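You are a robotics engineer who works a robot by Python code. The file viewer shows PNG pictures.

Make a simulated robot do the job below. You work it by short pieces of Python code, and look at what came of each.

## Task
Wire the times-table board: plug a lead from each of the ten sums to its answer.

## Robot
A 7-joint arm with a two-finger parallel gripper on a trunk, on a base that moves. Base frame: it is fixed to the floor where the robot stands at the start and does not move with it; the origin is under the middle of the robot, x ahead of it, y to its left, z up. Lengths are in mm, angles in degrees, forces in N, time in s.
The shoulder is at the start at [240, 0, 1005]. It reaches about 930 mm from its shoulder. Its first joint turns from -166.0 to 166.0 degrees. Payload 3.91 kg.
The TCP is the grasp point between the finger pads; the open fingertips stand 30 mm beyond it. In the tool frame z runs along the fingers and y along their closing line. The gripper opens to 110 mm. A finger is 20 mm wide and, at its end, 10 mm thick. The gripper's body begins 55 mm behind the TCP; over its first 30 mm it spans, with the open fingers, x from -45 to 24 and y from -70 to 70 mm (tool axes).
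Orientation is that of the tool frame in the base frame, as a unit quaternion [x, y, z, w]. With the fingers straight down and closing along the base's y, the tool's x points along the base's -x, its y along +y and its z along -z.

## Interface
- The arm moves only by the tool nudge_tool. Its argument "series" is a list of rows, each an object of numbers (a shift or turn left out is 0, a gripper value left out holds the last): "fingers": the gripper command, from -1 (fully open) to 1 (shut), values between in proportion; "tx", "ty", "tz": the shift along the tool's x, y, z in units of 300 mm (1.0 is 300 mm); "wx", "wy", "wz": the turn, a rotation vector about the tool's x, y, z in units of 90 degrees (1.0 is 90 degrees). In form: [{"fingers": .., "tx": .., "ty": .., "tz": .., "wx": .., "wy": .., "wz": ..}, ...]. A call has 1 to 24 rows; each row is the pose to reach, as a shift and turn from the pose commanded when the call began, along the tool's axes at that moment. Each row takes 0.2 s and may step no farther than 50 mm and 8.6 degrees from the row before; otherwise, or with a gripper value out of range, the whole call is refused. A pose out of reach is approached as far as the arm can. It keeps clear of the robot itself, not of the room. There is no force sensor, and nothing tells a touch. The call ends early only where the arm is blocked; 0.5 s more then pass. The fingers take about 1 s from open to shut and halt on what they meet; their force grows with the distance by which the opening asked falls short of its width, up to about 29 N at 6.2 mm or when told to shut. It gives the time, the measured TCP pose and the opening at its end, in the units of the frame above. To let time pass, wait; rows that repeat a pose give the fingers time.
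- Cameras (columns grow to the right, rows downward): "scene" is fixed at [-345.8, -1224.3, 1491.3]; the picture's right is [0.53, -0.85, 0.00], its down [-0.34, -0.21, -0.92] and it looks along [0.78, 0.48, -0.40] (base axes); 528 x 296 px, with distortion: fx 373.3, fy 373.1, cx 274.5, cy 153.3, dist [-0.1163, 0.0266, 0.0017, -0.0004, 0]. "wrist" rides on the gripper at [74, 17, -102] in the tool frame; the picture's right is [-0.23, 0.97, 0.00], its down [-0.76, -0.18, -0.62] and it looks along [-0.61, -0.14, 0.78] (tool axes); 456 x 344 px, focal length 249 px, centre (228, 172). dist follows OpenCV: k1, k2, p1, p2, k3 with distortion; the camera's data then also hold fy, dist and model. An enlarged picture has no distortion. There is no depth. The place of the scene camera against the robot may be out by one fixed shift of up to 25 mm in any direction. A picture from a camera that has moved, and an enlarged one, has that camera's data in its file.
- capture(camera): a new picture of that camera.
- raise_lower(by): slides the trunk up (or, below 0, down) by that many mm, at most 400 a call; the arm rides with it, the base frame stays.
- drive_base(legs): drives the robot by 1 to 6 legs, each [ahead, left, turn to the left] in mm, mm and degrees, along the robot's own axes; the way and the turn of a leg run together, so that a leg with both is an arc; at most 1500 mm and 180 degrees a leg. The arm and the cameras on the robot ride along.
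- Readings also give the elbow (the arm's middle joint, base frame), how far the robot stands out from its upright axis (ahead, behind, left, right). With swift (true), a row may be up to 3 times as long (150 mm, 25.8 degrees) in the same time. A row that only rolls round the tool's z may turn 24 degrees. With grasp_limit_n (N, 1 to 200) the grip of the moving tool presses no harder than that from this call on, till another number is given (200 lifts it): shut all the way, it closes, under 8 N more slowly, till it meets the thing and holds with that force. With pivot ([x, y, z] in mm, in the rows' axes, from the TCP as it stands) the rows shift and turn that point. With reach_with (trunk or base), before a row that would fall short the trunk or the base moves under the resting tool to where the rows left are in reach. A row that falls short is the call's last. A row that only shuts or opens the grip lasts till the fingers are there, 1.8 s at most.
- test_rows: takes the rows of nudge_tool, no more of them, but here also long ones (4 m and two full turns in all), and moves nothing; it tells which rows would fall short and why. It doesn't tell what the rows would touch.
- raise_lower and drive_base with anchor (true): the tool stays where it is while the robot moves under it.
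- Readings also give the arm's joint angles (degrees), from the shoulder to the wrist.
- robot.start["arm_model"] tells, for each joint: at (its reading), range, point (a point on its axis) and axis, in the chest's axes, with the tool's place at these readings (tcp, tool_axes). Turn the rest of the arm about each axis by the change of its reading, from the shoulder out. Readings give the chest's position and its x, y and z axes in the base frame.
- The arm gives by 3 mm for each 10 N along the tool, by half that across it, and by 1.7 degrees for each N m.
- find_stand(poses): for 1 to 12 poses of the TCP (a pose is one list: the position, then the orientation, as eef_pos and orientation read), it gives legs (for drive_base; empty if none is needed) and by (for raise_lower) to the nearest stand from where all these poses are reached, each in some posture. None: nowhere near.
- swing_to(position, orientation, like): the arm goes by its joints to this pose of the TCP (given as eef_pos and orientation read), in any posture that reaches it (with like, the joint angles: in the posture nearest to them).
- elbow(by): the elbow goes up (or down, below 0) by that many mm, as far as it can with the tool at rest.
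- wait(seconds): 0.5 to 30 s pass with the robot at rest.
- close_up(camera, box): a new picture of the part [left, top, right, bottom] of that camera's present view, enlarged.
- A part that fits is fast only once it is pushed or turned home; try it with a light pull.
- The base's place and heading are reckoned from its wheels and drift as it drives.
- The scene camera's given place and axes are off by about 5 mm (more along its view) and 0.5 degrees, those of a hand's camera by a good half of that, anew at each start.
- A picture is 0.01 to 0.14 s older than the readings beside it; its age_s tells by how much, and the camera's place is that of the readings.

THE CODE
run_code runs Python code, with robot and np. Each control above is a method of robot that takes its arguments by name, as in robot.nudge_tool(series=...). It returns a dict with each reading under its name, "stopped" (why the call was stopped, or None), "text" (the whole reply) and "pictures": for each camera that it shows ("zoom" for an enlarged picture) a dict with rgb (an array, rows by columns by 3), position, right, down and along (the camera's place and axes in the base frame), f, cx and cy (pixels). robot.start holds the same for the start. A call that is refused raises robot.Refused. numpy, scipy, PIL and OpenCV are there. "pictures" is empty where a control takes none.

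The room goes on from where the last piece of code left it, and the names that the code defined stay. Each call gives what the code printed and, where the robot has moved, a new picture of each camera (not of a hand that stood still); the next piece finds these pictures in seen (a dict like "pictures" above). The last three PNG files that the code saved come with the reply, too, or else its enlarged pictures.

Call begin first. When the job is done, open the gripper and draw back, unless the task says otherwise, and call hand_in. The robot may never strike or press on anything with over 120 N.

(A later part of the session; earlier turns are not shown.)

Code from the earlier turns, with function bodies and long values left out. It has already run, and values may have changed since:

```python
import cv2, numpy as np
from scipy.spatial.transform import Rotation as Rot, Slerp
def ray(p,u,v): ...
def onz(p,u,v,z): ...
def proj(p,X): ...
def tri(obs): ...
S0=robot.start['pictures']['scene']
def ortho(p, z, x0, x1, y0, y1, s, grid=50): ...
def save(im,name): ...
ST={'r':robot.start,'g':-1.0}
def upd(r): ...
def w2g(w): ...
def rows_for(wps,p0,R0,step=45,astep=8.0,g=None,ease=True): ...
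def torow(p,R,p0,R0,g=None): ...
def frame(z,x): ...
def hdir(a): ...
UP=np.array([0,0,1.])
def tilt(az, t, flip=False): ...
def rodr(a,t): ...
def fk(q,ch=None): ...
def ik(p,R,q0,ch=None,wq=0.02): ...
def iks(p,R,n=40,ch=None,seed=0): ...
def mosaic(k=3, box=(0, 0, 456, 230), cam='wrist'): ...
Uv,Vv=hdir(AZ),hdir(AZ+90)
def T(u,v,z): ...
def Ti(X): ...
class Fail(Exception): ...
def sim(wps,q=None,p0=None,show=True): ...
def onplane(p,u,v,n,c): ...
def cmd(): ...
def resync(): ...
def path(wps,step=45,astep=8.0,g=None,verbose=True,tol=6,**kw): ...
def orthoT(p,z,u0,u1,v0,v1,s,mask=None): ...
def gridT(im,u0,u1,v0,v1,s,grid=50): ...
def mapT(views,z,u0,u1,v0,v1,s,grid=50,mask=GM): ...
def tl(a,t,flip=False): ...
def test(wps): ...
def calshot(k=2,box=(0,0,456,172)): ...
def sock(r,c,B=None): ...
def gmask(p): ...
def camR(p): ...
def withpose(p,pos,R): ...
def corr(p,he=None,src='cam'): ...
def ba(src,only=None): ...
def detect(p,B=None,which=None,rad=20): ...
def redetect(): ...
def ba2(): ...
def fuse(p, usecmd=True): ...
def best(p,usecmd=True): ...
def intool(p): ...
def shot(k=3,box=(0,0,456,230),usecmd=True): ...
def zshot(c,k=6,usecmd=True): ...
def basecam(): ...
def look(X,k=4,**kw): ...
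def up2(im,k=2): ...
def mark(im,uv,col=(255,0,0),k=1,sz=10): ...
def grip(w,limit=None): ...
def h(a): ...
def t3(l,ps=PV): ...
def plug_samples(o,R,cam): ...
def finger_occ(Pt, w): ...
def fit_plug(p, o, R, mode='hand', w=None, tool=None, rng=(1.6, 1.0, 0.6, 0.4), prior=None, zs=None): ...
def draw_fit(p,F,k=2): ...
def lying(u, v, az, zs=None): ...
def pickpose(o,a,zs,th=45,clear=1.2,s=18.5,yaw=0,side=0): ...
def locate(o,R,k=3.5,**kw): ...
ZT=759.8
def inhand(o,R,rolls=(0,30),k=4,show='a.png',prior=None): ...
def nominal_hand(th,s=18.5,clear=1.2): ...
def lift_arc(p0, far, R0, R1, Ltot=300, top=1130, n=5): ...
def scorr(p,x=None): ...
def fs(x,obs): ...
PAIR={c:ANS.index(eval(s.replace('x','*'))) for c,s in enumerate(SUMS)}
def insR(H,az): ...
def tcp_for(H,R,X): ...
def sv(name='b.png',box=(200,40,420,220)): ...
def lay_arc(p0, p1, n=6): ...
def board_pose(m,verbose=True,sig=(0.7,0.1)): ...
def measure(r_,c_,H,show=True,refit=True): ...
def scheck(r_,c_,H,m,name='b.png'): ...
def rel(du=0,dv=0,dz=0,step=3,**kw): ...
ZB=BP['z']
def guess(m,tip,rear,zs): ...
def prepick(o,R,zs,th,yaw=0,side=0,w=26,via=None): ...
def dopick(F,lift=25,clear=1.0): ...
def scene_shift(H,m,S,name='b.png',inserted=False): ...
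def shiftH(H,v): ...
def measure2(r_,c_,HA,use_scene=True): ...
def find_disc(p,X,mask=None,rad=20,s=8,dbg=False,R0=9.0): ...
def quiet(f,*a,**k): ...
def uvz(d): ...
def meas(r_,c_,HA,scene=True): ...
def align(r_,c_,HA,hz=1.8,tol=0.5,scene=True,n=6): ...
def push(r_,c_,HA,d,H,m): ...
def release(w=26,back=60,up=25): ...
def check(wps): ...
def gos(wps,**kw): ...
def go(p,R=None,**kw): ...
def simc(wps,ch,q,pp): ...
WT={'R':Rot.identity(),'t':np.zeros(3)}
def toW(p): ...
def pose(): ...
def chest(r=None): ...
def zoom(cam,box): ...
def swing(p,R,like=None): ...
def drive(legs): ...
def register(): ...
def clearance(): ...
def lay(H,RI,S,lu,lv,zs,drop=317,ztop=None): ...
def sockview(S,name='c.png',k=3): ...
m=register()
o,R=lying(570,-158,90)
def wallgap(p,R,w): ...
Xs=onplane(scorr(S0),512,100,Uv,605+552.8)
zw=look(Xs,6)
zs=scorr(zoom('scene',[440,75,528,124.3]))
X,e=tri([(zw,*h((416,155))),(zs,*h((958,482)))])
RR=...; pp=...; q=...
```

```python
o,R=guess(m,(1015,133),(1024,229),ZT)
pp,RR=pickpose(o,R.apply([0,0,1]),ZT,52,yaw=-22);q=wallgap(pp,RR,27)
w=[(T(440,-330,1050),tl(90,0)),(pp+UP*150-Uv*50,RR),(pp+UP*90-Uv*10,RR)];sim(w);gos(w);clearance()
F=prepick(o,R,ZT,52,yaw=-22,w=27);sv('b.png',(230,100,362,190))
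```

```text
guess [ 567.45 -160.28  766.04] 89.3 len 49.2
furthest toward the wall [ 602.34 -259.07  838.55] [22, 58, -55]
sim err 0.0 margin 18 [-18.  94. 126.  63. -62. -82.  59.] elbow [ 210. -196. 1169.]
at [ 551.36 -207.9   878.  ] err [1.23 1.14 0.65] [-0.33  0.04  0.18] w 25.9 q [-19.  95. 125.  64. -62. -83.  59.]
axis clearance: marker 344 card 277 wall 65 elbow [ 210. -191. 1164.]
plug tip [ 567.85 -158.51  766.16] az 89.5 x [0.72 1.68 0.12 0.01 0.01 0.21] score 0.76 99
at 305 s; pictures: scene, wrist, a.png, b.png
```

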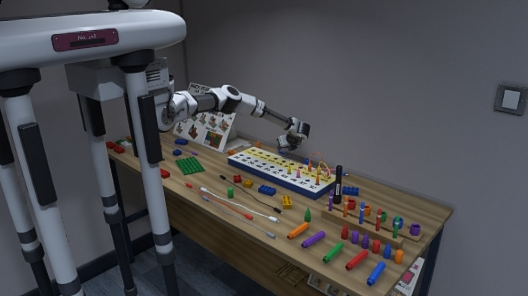

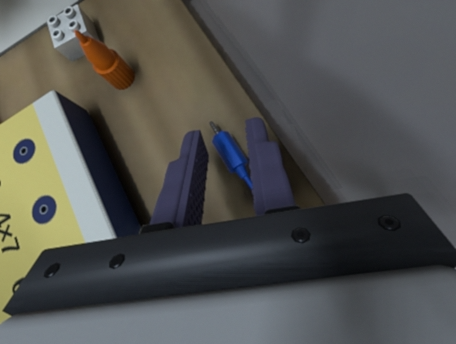

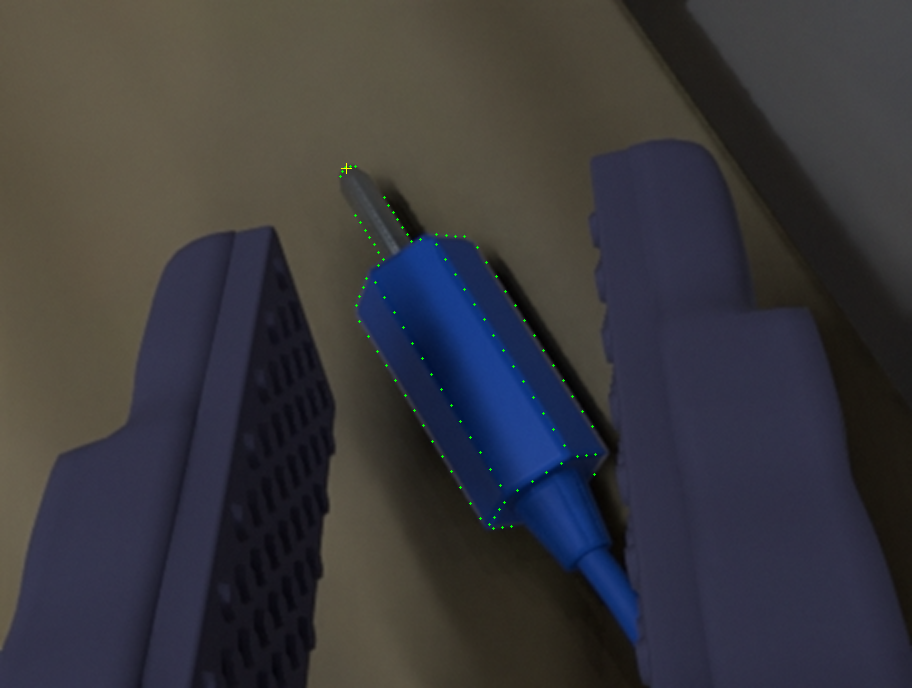

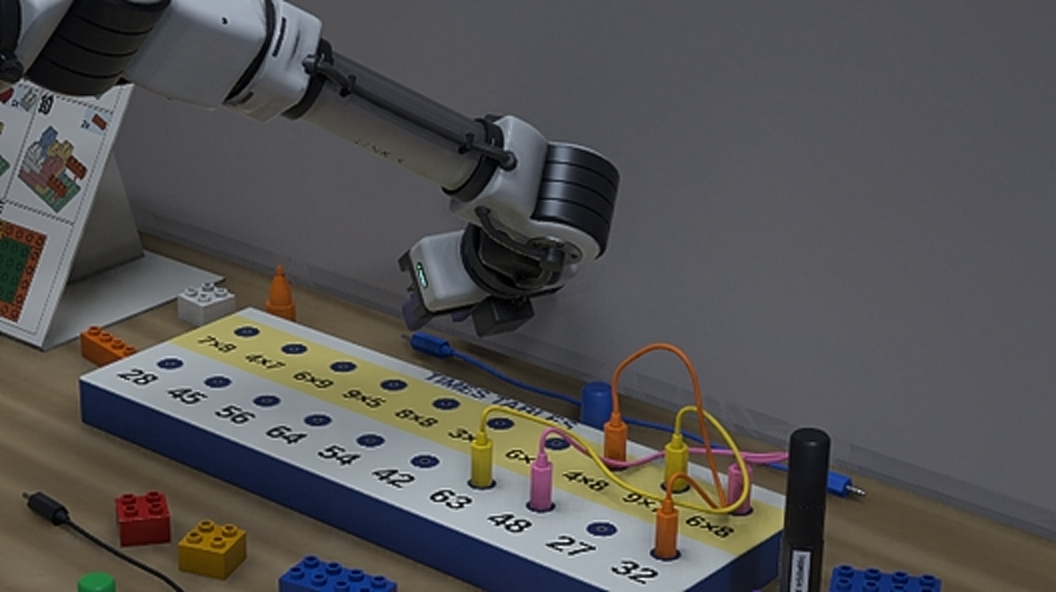

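```python
try:
    H=dopick(F);HA=H
except Fail as e:
    print('fail',e);save(up2(zshot((228,140),3.5)['rgb']),'a.png')
sv('b.png',(230,100,362,190))
```

```text
plug tip [ 567.9  -159.34  765.54] az 89.5 x [-0.08 -0.83 -0.5  -0.44  0.21  0.01] score 0.77 101
corner above surface 1.27 tip in tool [ 12.51 -11.98  50.77]
width 12.8
at [ 559.99 -207.44  814.4 ] err [-0.5   0.53  2.35] [-0.33  0.04 -0.03] w 12.8 q [-16.  85. 123.  53. -55. -80.  61.]
hand: tip [12.21  0.13 55.12] pitch 38.8 side -0.2 roll0 0 x [-2.1   0.18  2.49 -0.76  0.22  2.76] score 0.92 57
at 309 s; pictures: scene, wrist, a.png, b.png
```

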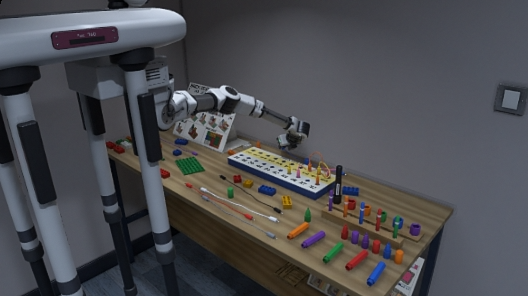

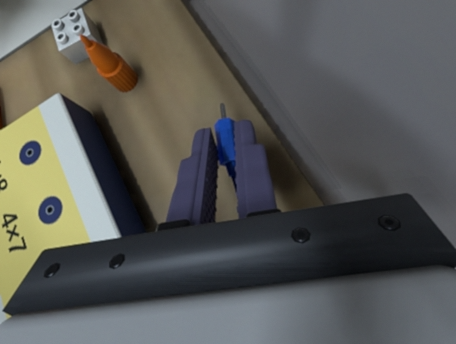

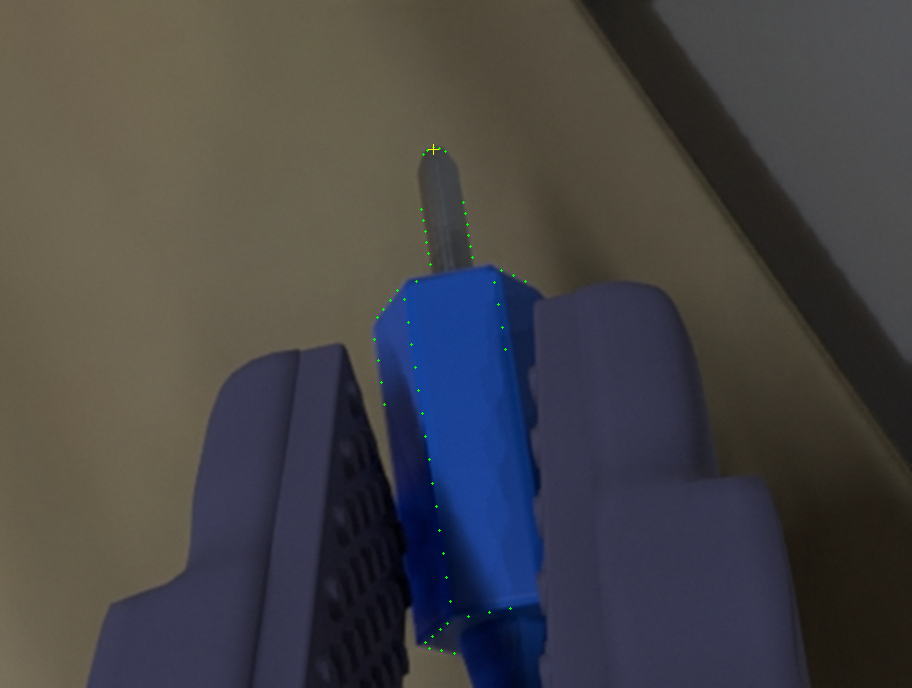

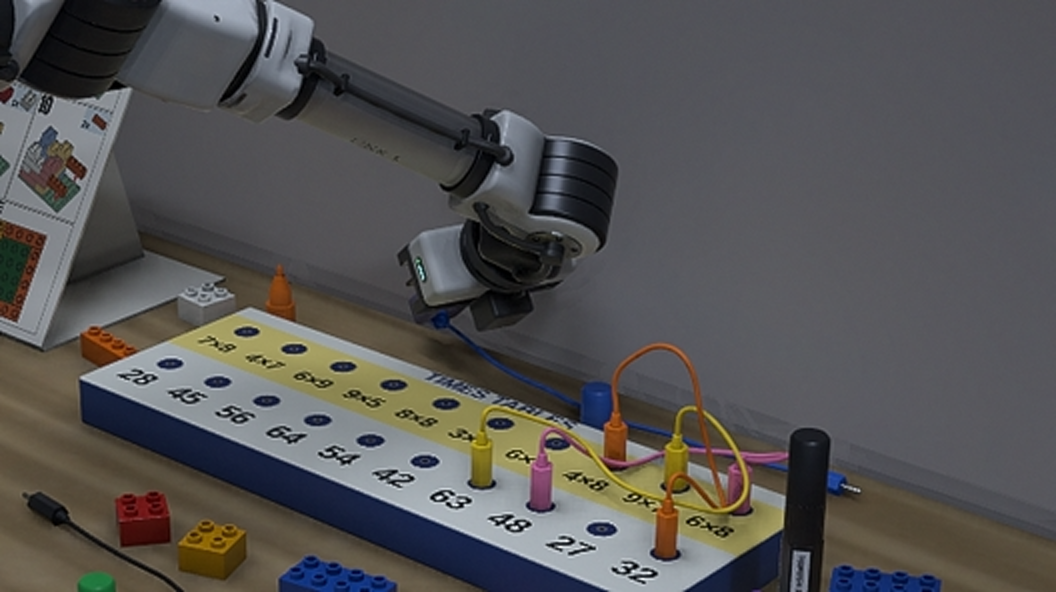

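```python
Rtop=Rot.from_rotvec(Vv*np.radians(-25))*tl(85,5);print(Rtop.apply([0,0,1])@Uv)
p=cmd()[0];w=[(p+UP*45+Vv*-3,cmd()[1])]
w+=lift_arc(w[0][0],T(548,-490,765),cmd()[1],Rtop,top=1085)[0:]+[(T(540,-470,1165),Rtop)]
for a,b in w: print(Ti(a).round(),end=' ');wallgap(a,b,13)
sim(w)
gos(w[:3],step=18);sv('a.png',(230,80,382,195))
gos(w[3:],step=20);sv('b.png',(230,40,430,200))
```

```text
0.4278944975366444
[ 561. -211.  857.] furthest toward the wall [ 602.78 -260.58  908.25] [22, 58, -55]
[ 559. -248.  923.] furthest toward the wall [ 599.67 -287.31  983.86] [22, 58, -55]
[ 557. -296.  978.] furthest toward the wall [ 595.45 -324.05 1046.18] [22, 58, -55]
[ 554. -349. 1024.] furthest toward the wall [ 590.5  -364.26 1097.02] [22, 58, -55]
[ 552. -411. 1061.] furthest toward the wall [ 584.68 -412.92 1137.08] [22, 58, -55]
[ 548. -490. 1085.] furthest toward the wall [ 577.75 -478.   1161.44] [22, 58, -55]
[ 540. -470. 1165.] furthest toward the wall [ 569.75 -458.   1241.44] [22, 58, -55]
sim err 0.0 margin 16 [-13. 108.  86.  62. -82. -89.  46.] elbow [ 201. -240. 1270.]
at [ 557.03 -298.43  979.4 ] err [-0.01 -2.05  1.11] [ 0.13 -0.06 -0.24] w 12.8 q [-21. 100. 107.  68. -69. -86.  57.]
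at [ 539.73 -471.38 1166.  ] err [-0.48 -1.32  1.  ] [ 0.02 -0.16 -0.17] w 12.8 q [-12. 109.  87.  62. -83. -88.  46.]
at 317 s; pictures: scene, wrist, a.png, b.png
```

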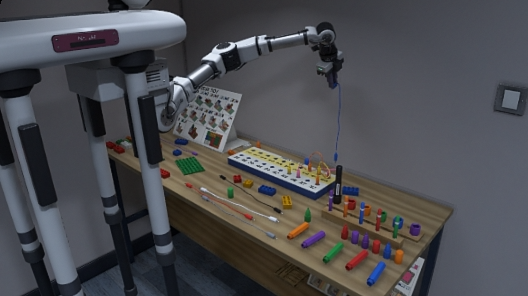

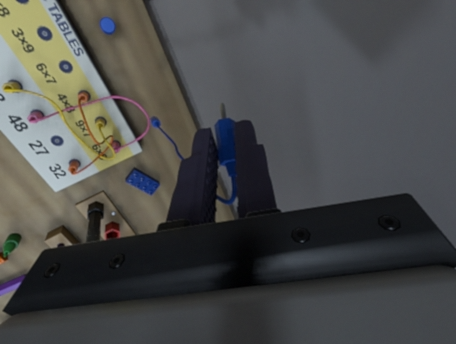

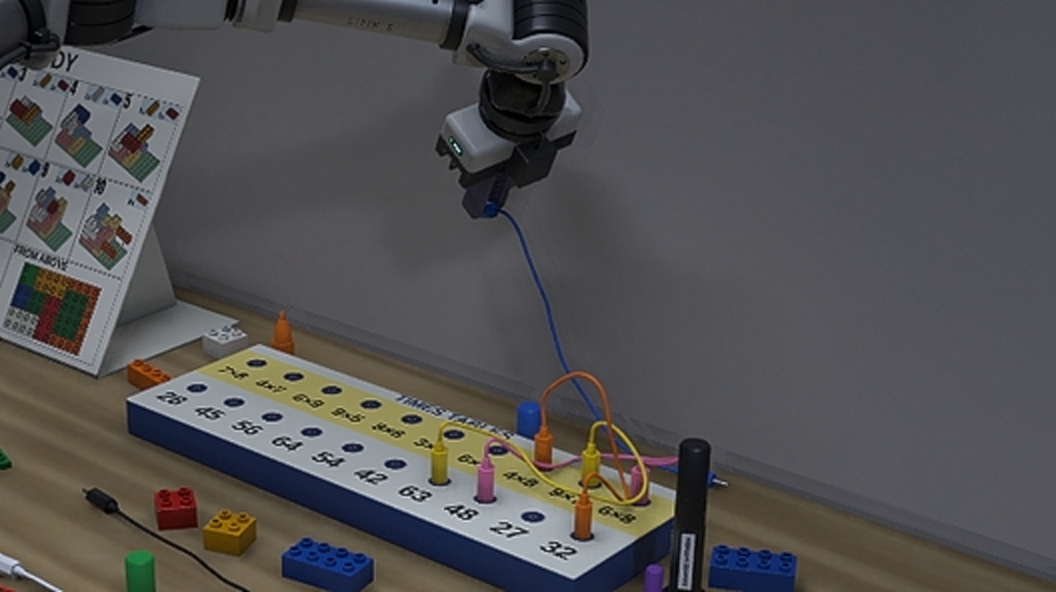

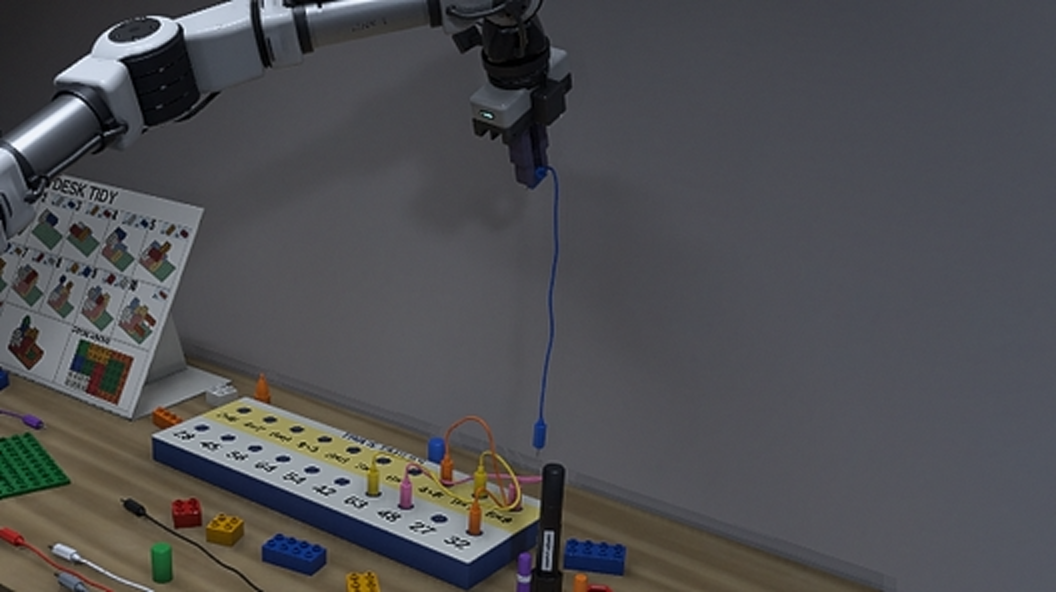

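```python
RI=insR(H,0)
w=[(T(520,-460,1240),Rtop),(T(430,-300,1240),tl(140,-25)),(T(355,-160,1200),RI),(T(347,-110,1180),RI),(T(347,-98,1168),RI)]
sim(w);gos(w[:4],step=25,astep=6);gos(w[4:],step=10);clearance();upd(robot.wait(seconds=1.5));zb=sv('b.png',(180,30,400,200))
```

```text
sim err 0.0 margin 9 [-84.  95.  65. 116. -84. -78. -34.] elbow [ -75.   67. 1196.]
at [ 346.18 -111.98 1178.8 ] err [-1.12 -1.83 -1.2 ] [-0.13 -0.11 -0.19] w 12.8 q [-83.  96.  64. 117. -85. -78. -36.]
at [ 346.51  -98.16 1167.  ] err [-0.5  -0.08 -1.  ] [-0.07 -0.23 -0.04] w 12.8 q [-84.  95.  65. 117. -84. -77. -34.]
axis clearance: marker 628 card 326 wall 288 elbow [ -76.   67. 1198.]
at 326 s; pictures: scene, wrist, b.png
```

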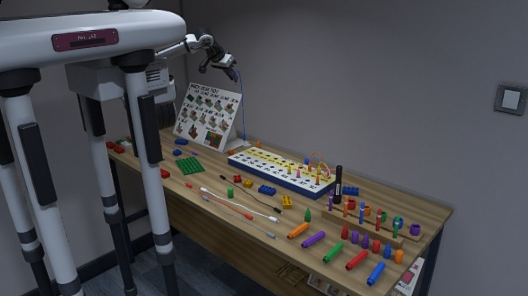

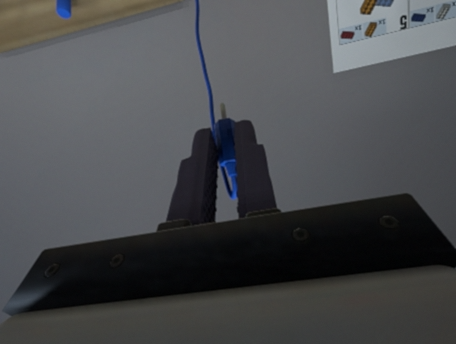

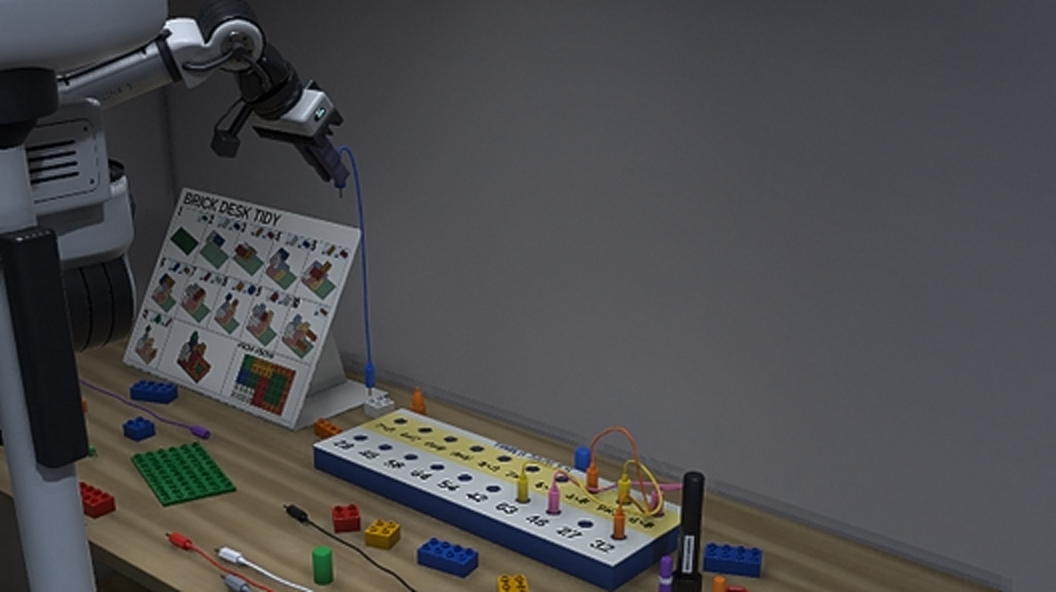

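```python
def wnow():
    p=dict(robot.capture(camera='wrist')['pictures']['wrist']);p=withpose(p,toW(p['position']),WT['R']*camR(p));p['tcp']=pose();p['cmd']=cmd();return best(p)
def hangpos(zb,tip2,top):
    Wc=wnow();cands=[]
    for uu in np.arange(300,500,1.):
        X=onplane(Wc,top,0,Uv,uu+552.8);Y=onplane(zb,*h(tip2),Uv,uu+552.8);cands.append((abs(Ti(X)[1]-Ti(Y)[1]),Ti(Y)))
    c=min(cands,key=lambda a:a[0])[1];print('hanging tip about',c.round());return c
c=hangpos(zb,(371,396),197)
```

```text
hanging tip about [ 398. -110.  847.]
at 326 s; pictures: none, as the robot has not moved
```

```python
S=sock(1,PAIR[6]);lay(H,RI,S,347,-98,ZB,drop=319);clearance();sv('c.png',(220,125,360,205))
HA=inhand(*nominal_hand(52))
d,H,m=align(1,PAIR[6],HA)
```

```text
at [ 342.81 -351.58  868.1 ] err [-0.81 -0.11  0.1 ] [-0.06 -0.12 -0.04] w 12.8 q [-54.  78. 106. 128. -33. -77. -81.]
axis clearance: marker 307 card 399 wall 292 elbow [  88.  -17. 1069.]
hand: tip [12.68  0.35 54.1 ] pitch 37.6 side -0.3 roll0 0 x [-1.41  0.42  1.3   0.38  0.26  2.95] score 0.86 57
  [-1.35 -2.04 22.26] | board fit n 1 | hand [12.7   0.35 54.09] 0.85 lean [ 1.1 -0.1] target seen True | pin -0.05 41.0 body 0.45 36.0 -> along sight -0.0 | lag -0.3
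  [0.45 0.42 4.71] | board fit n 7 | hand [12.51  0.34 54.38] 0.88 lean [0.4 0.1] target seen True | pin -0.45 60.0 body 0.4 48.0 -> along sight 0.08 | lag -0.4
  [0.14 0.14 2.25] | board fit n 7 | hand [12.81  0.35 54.22] 0.8 lean [-0.9  0.1] target seen True | pin 0.2 60.0 body 0.55 48.0 -> along sight 0.39 | lag 0.0
at 336 s; pictures: scene, wrist, c.png, a.png, b.png
```

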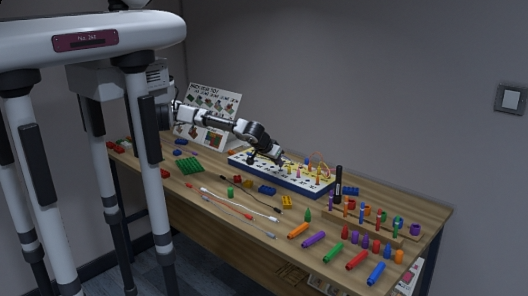

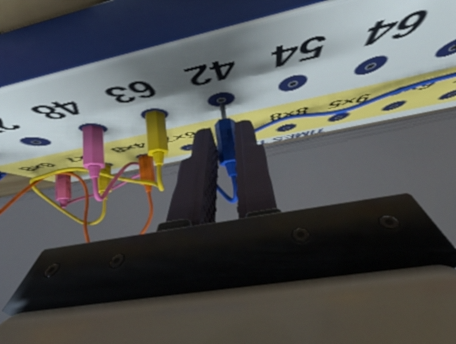

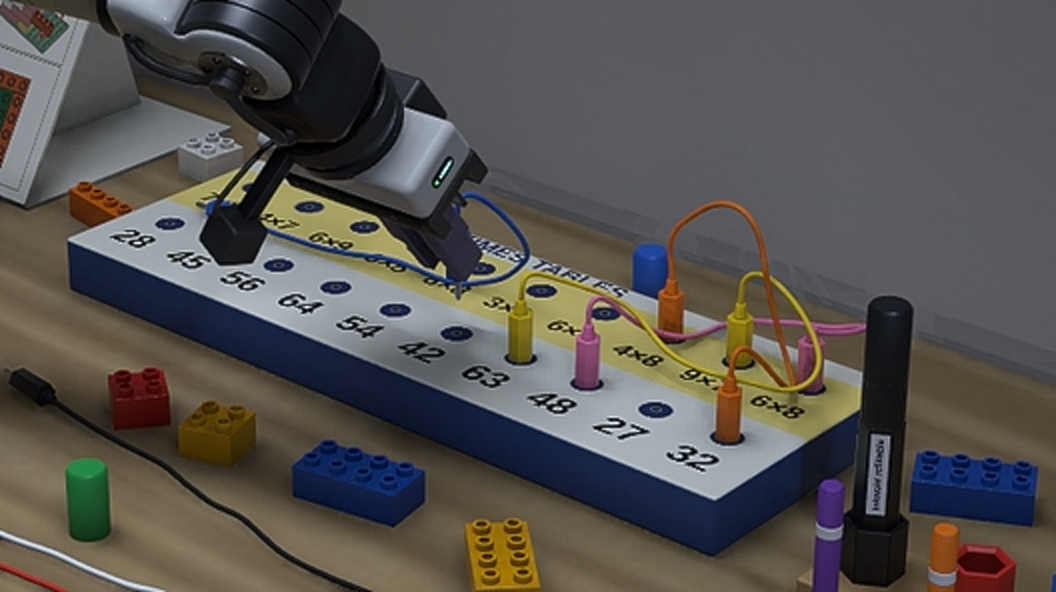

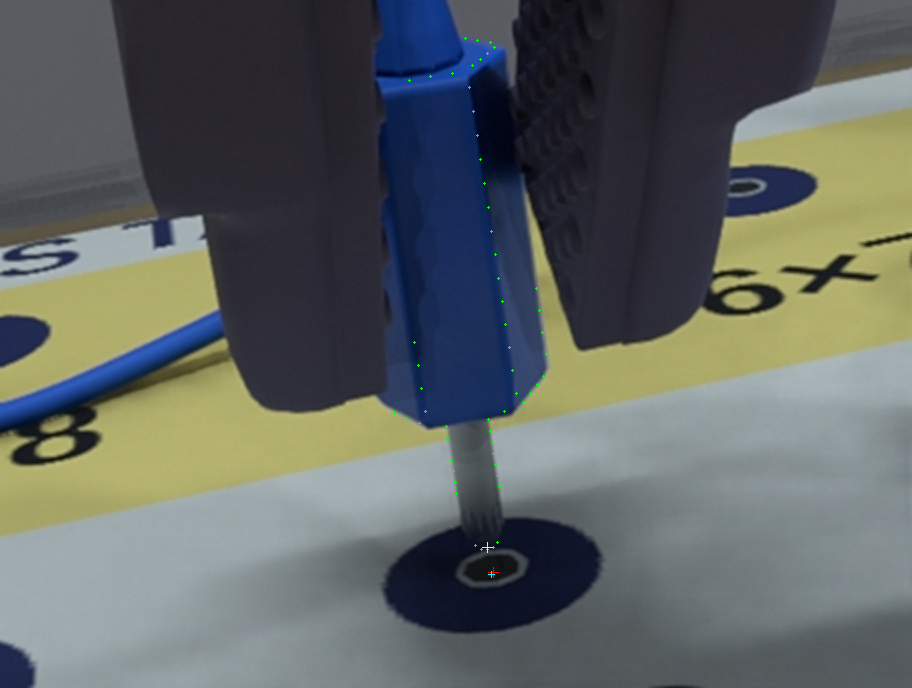

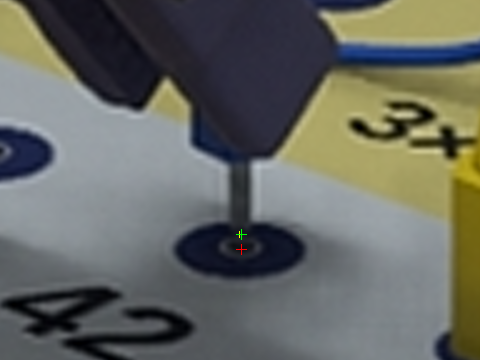

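```python
push(1,PAIR[6],HA,d,H,m);release(back=60,up=40)
w=[(T(325,-290,1010),tl(135,0)),(T(385,-185,900),tl(90,48))];sim(w);gos(w);clearance()
m=shot(3);m,_=board_pose(m);save(m['rgb'][:,300:1100],'c.png')
```

```text
[-0.34 -0.05 -4.51] | board fit n 5 | hand [12.97  0.34 53.88] 0.74 lean [-0.5 -0.1] target seen True |  | lag 1.3
  [ 0.94  0.1  -9.24] | board fit n 2 | hand [12.27  0.28 54.24] 0.58 lean [ 2.8 -0.3] target seen False |  | lag 3.3
  [  1.38   0.11 -13.82] | board fit n 2 | hand [12.11  0.22 54.33] 0.52 lean [ 3.  -0.4] target seen False |  | lag 4.0
  [  1.17   0.28 -14.  ] | board fit n 2 | hand [12.44  0.36 54.15] 0.57 lean [ 2.3 -0. ] target seen False |  | lag 5.3
  [  1.34   0.15 -13.78] | board fit n 2 | hand [12.09  0.25 54.27] 0.53 lean [ 2.8 -0.4] target seen False |  | lag -1.5
home depth -14.0 after pull -13.78
width 26.1
sim err 0.0 margin 11 [ -36.   99.  116.   95.  -71. -104.   33.] elbow [ 166.  -96. 1194.]
at [ 385.39 -186.76  899.9 ] err [ 0.11 -1.8  -0.1 ] [0.23 0.05 0.09] w 26.1 q [ -34.  103.  120.   95.  -75. -100.   32.]
axis clearance: marker 340 card 268 wall 214 elbow [ 171. -109. 1215.]
board fit n 6 dx [-0.94 -0.94 -0.21 -0.02  0.04  0.01] rms px 0.09
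at 348 s; pictures: scene, wrist, a.png, c.png
```

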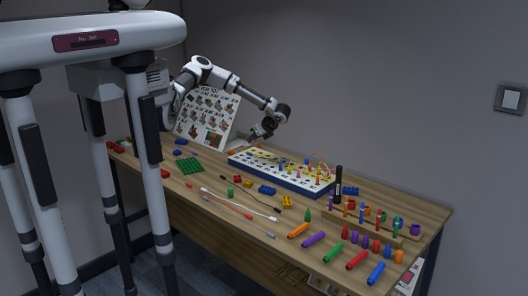

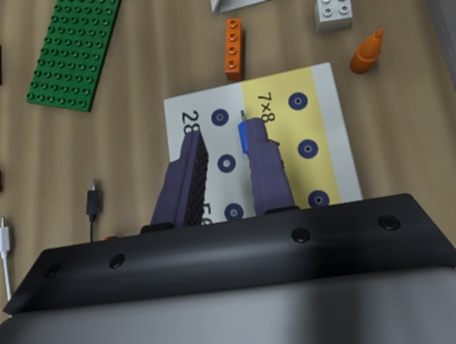

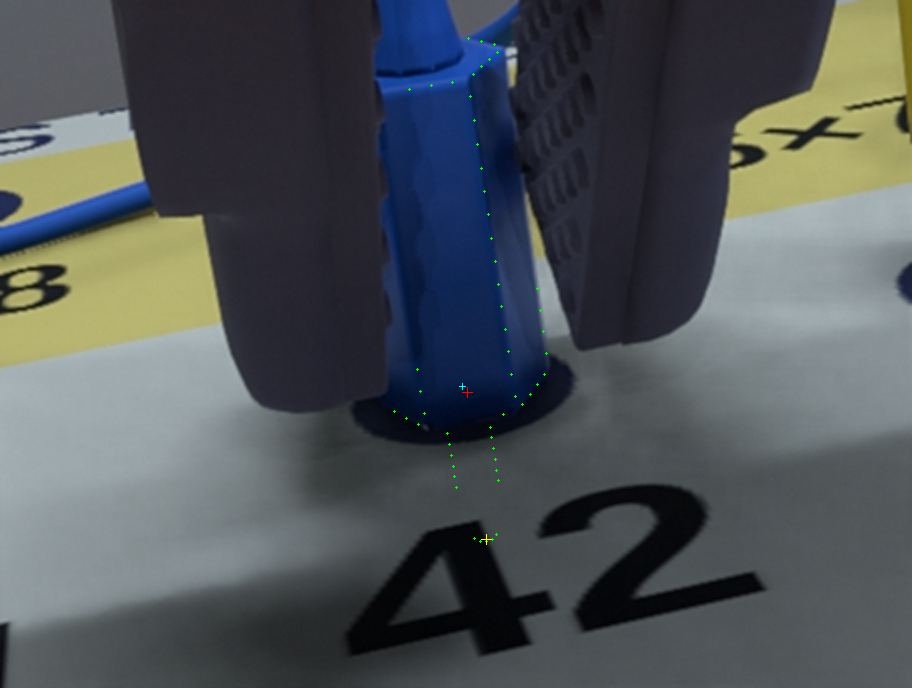

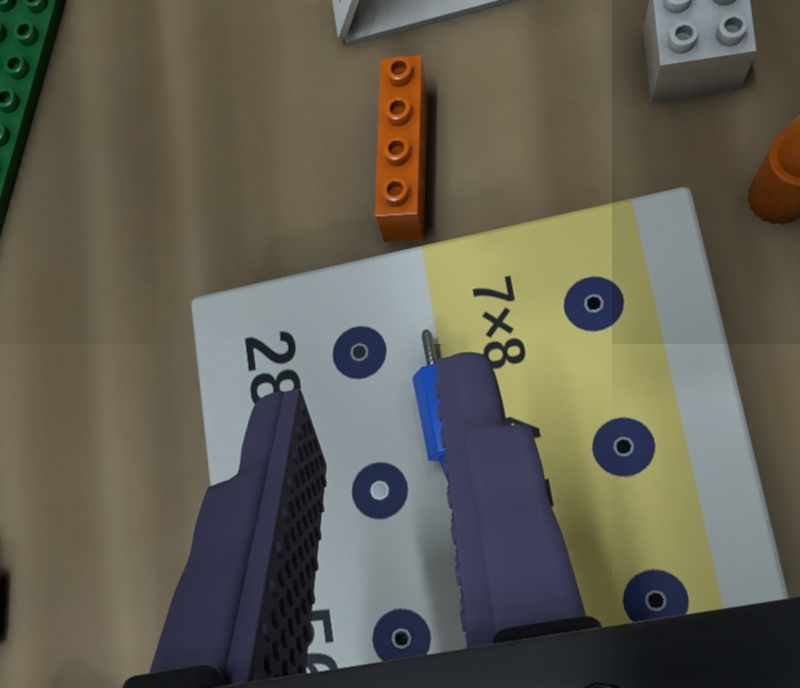

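```python
o,R=guess(m,(727,330),(753,483),ZB)
F=prepick(o,R,ZB,55)
assert F['score']>0.6
H=dopick(F);HA=H
RI=insR(H,-90);S=sock(0,6)
w=[(T(390,-230,935),tl(92,40)),(T(400,-310,985),tl(90,0)),(T(430,-385,985),RI)]
sim(w);gos(w,step=25,astep=6);sv('b.png',(245,105,375,200))
gos([(tcp_for(H,RI,S+UP*70+Uv*5-Vv*10),RI)],step=14);sv('c.png',(255,130,365,200))
```

```text
guess [ 394.31 -116.28  801.62] 89.7 len 50.2
plug tip [ 394.56 -115.46  801.6 ] az 91.8 x [ 0.9   0.69 -0.04  0.13  0.15  2.1 ] score 0.8 91
plug tip [ 394.08 -114.4   802.05] az 91.4 x [-0.43  1.14  0.53 -0.25  0.52 -0.46] score 0.73 101
corner above surface 1.23 tip in tool [12.81 -0.26 53.94]
width 12.9
at [ 397.24 -168.27  848.1 ] err [ 0.25 -2.24  1.18] [ 0.03 -0.43 -0.06] w 12.8 q [ -29.   97.  127.   87.  -70. -101.   30.]
hand: tip [12.18  0.64 56.6 ] pitch 35.6 side 1.2 roll0 0 x [-0.88  0.34  2.71 -0.6  -1.22  0.03] score 0.86 59
sim err 0.0 margin 14 [ -43.   82.   81.   86. -110.  -76.   51.] elbow [ 139.  -61. 1104.]
at [ 429.57 -385.29  985.4 ] err [-0.47 -0.22  0.4 ] [-0.11 -0.   -0.22] w 12.9 q [ -44.   86.   82.   86. -113.  -75.   51.]
at [ 451.59 -386.86  919.2 ] err [ 1.73 -1.44  0.7 ] [-0.    0.09 -0.17] w 12.9 q [ -41.   81.   85.   80. -110.  -73.   56.]
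at 358 s; pictures: scene, wrist, a.png, b.png, c.png
```

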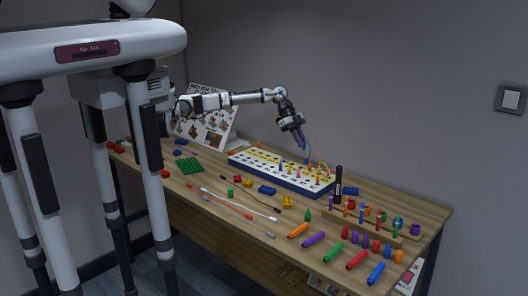

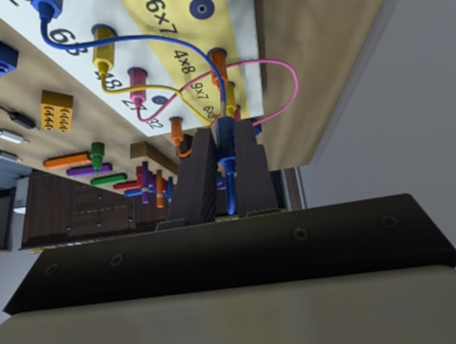

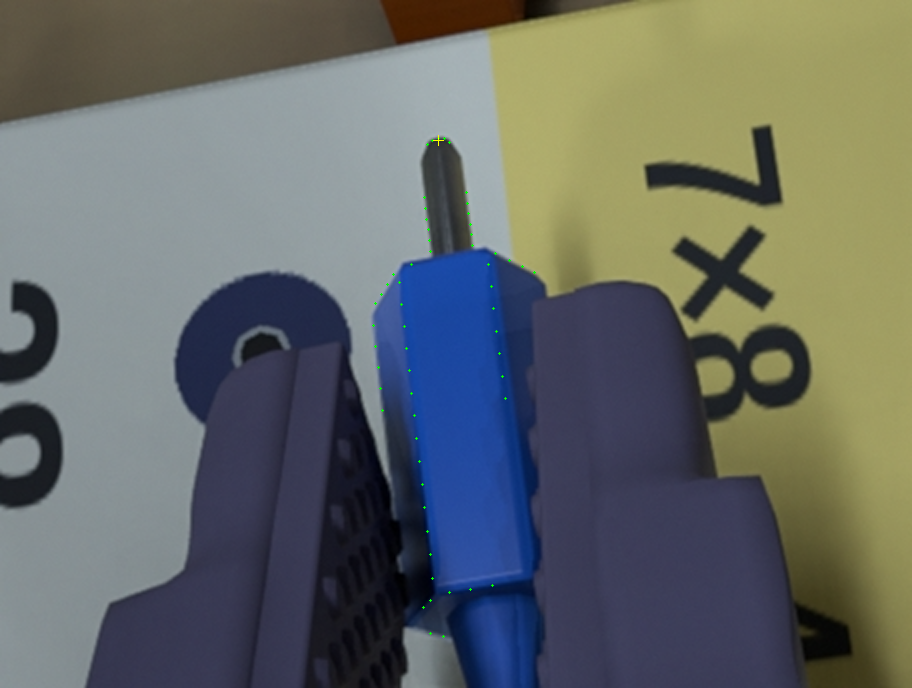

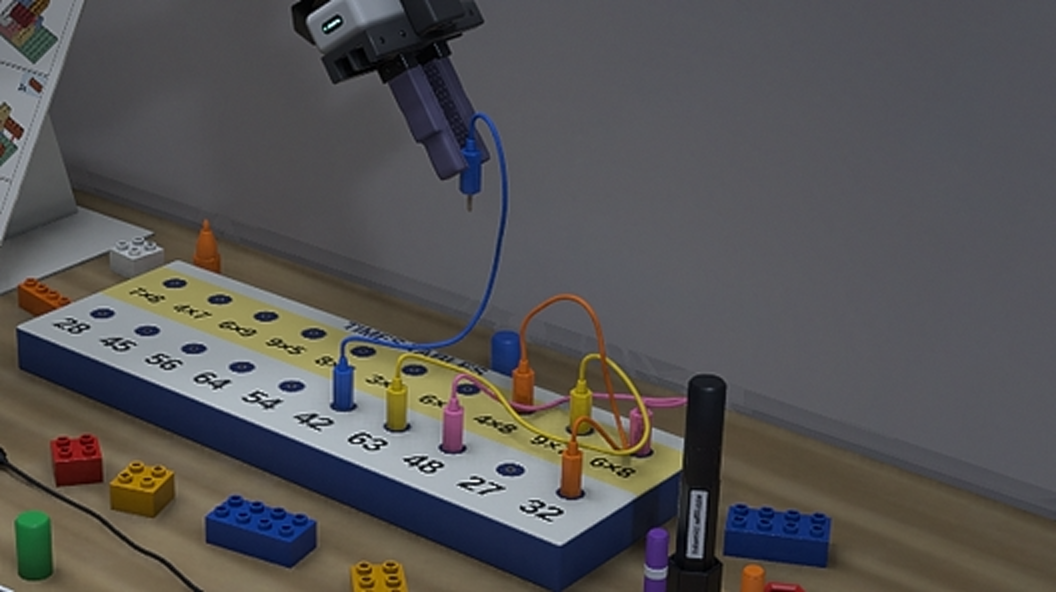

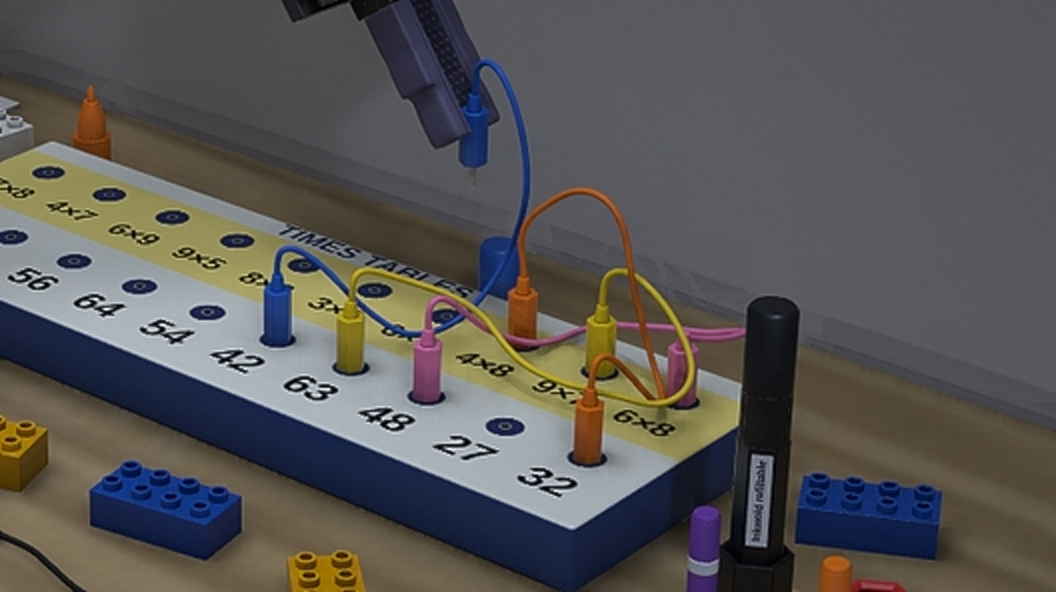

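```python
gos([(tcp_for(H,RI,S+UP*22),RI)],step=12);sv('b.png',(255,130,365,200));sockview(S)
```

```text
at [ 444.88 -375.87  869.8 ] err [ 0.2 -0.2 -0.7] [ 0.15  0.08 -0.17] w 12.9 q [ -43.   77.   88.   80. -108.  -70.   59.]
at 360 s; pictures: scene, wrist, b.png, c.png
```

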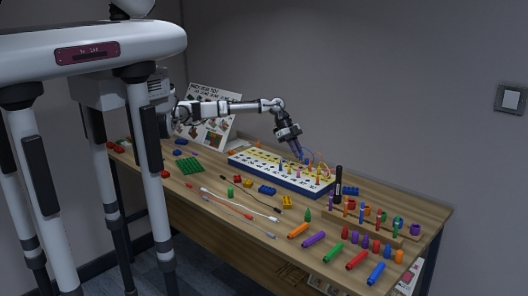

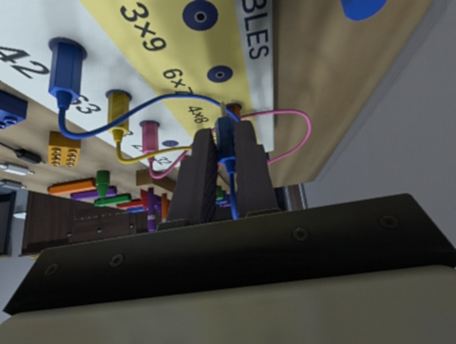

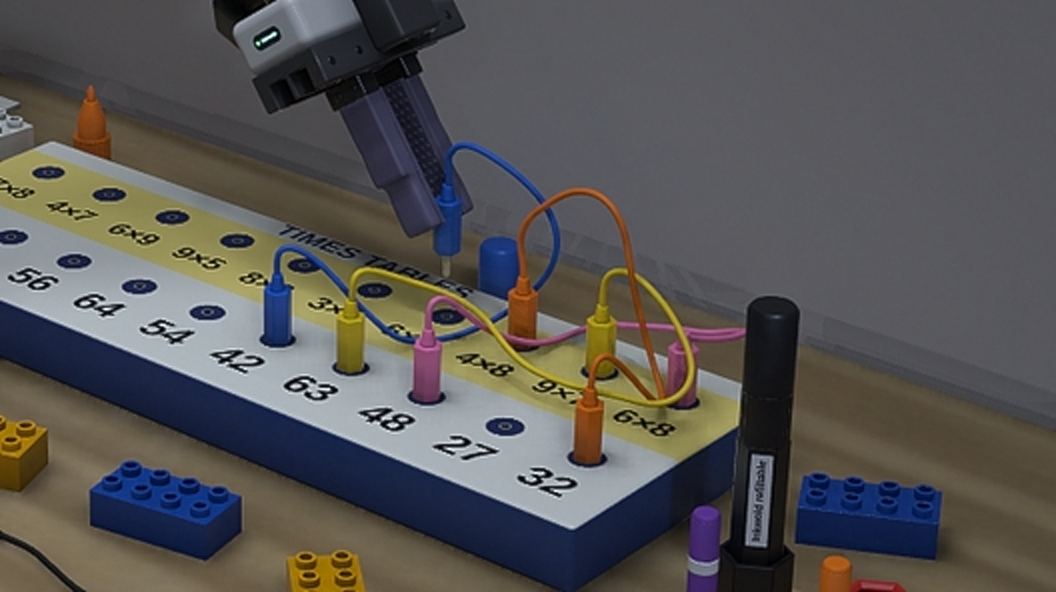

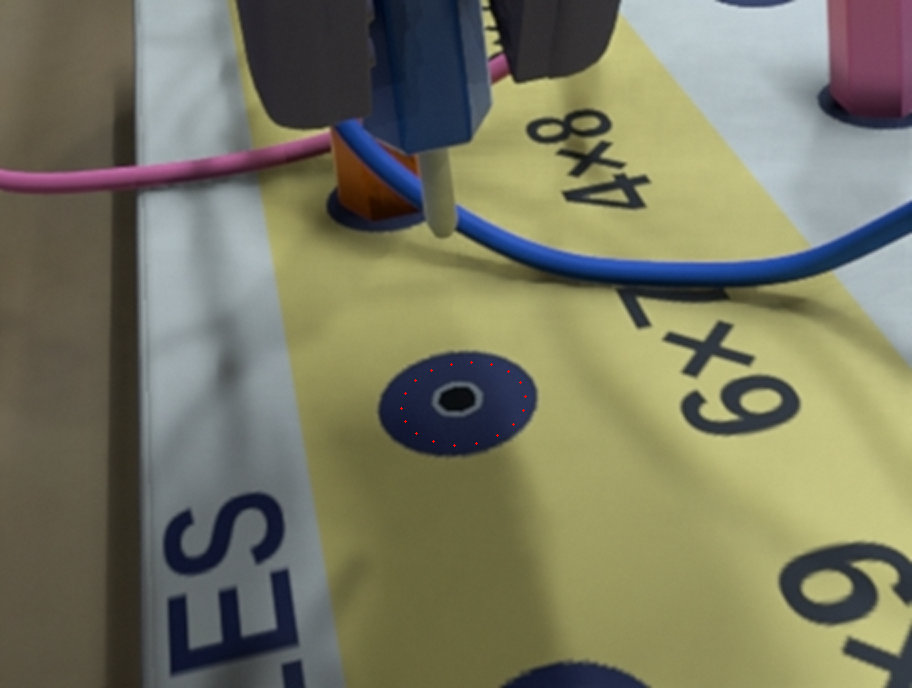

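```python
HA=inhand(*nominal_hand(55))
d,H,m=align(0,6,HA)
push(0,6,HA,d,H,m);release()
sv('b.png',(255,130,365,200))
go(T(330,-330,1000),tl(90,20));m=shot(3);m,_=board_pose(m);save(m['rgb'],'c.png')
```

```text
hand: tip [12.84  0.64 55.41] pitch 35.0 side 0.4 roll0 0 x [-0.11  0.54  1.44 -0.03 -0.39 -1.73] score 0.82 59
  [-0.52  0.91 22.15] | board fit n 4 | hand [13.12  0.74 54.71] 0.8 lean [-0.9 -0.4] target seen True | pin -0.55 30.0 body -0.45 35.0 -> along sight -0.84 | lag -0.8
  [-0.47  0.09  5.07] | board fit n 3 | hand [13.23  0.68 54.51] 0.86 lean [-0.7  0.9] target seen True | pin 2.95 23.0 body -0.35 28.0 -> along sight -0.75 | lag -0.8
  [ 0.68 -0.64  1.5 ] | board fit n 3 | hand [12.86  0.57 55.28] 0.83 lean [-0.7 -0.1] target seen True | pin 2.95 22.0 body -0.15 28.0 -> along sight -0.33 | lag -0.7
  [0.16 0.75 1.96] | board fit n 3 | hand [13.05  0.64 54.75] 0.82 lean [-0.7 -0. ] target seen True | pin 3.0 21.0 body -0.6 25.0 -> along sight -1.0 | lag -0.9
  [-0.11 -0.04  1.38] | board fit n 3 | hand [12.73  0.52 55.54] 0.81 lean [-0.7 -0.1] target seen True | pin 3.0 20.0 body -0.15 24.0 -> along sight 4.6 | lag -0.9
  [-0.17 -1.08 -4.18] | board fit n 3 | hand [12.31  0.46 55.66] 0.7 lean [-0.8 -1.3] target seen True |  | lag 0.8
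  [-0.14 -1.32 -8.35] | board fit n 3 | hand [11.98  0.45 55.6 ] 0.67 lean [-1.  -2.8] target seen True |  | lag 3.3
  [ -0.    -0.83 -12.12] | board fit n 2 | hand [12.57  0.59 55.44] 0.57 lean [-0.5 -1.2] target seen False |  | lag 5.1
  [  0.13  -0.85 -13.5 ] | board fit n 2 | hand [12.49  0.7  55.39] 0.51 lean [-0.3 -1.4] target seen False |  | lag 5.1
  [  0.16  -0.68 -13.59] | board fit n 2 | hand [12.49  0.63 55.35] 0.56 lean [-0.7 -1.1] target seen False |  | lag -2.5
home depth -13.5 after pull -13.59
width 26.1
at [ 329.64 -330.48 1001.9 ] err [-0.43 -0.42  1.9 ] [-0.18 -0.34  0.31] w 26.1 q [ -39.  111.   96.  107. -100.  -96.   25.]
board fit n 8 dx [-0.08 -0.98  0.01 -0.04 -0.   -0.04] rms px 0.37
at 372 s; pictures: scene, wrist, a.png, b.png, c.png
```

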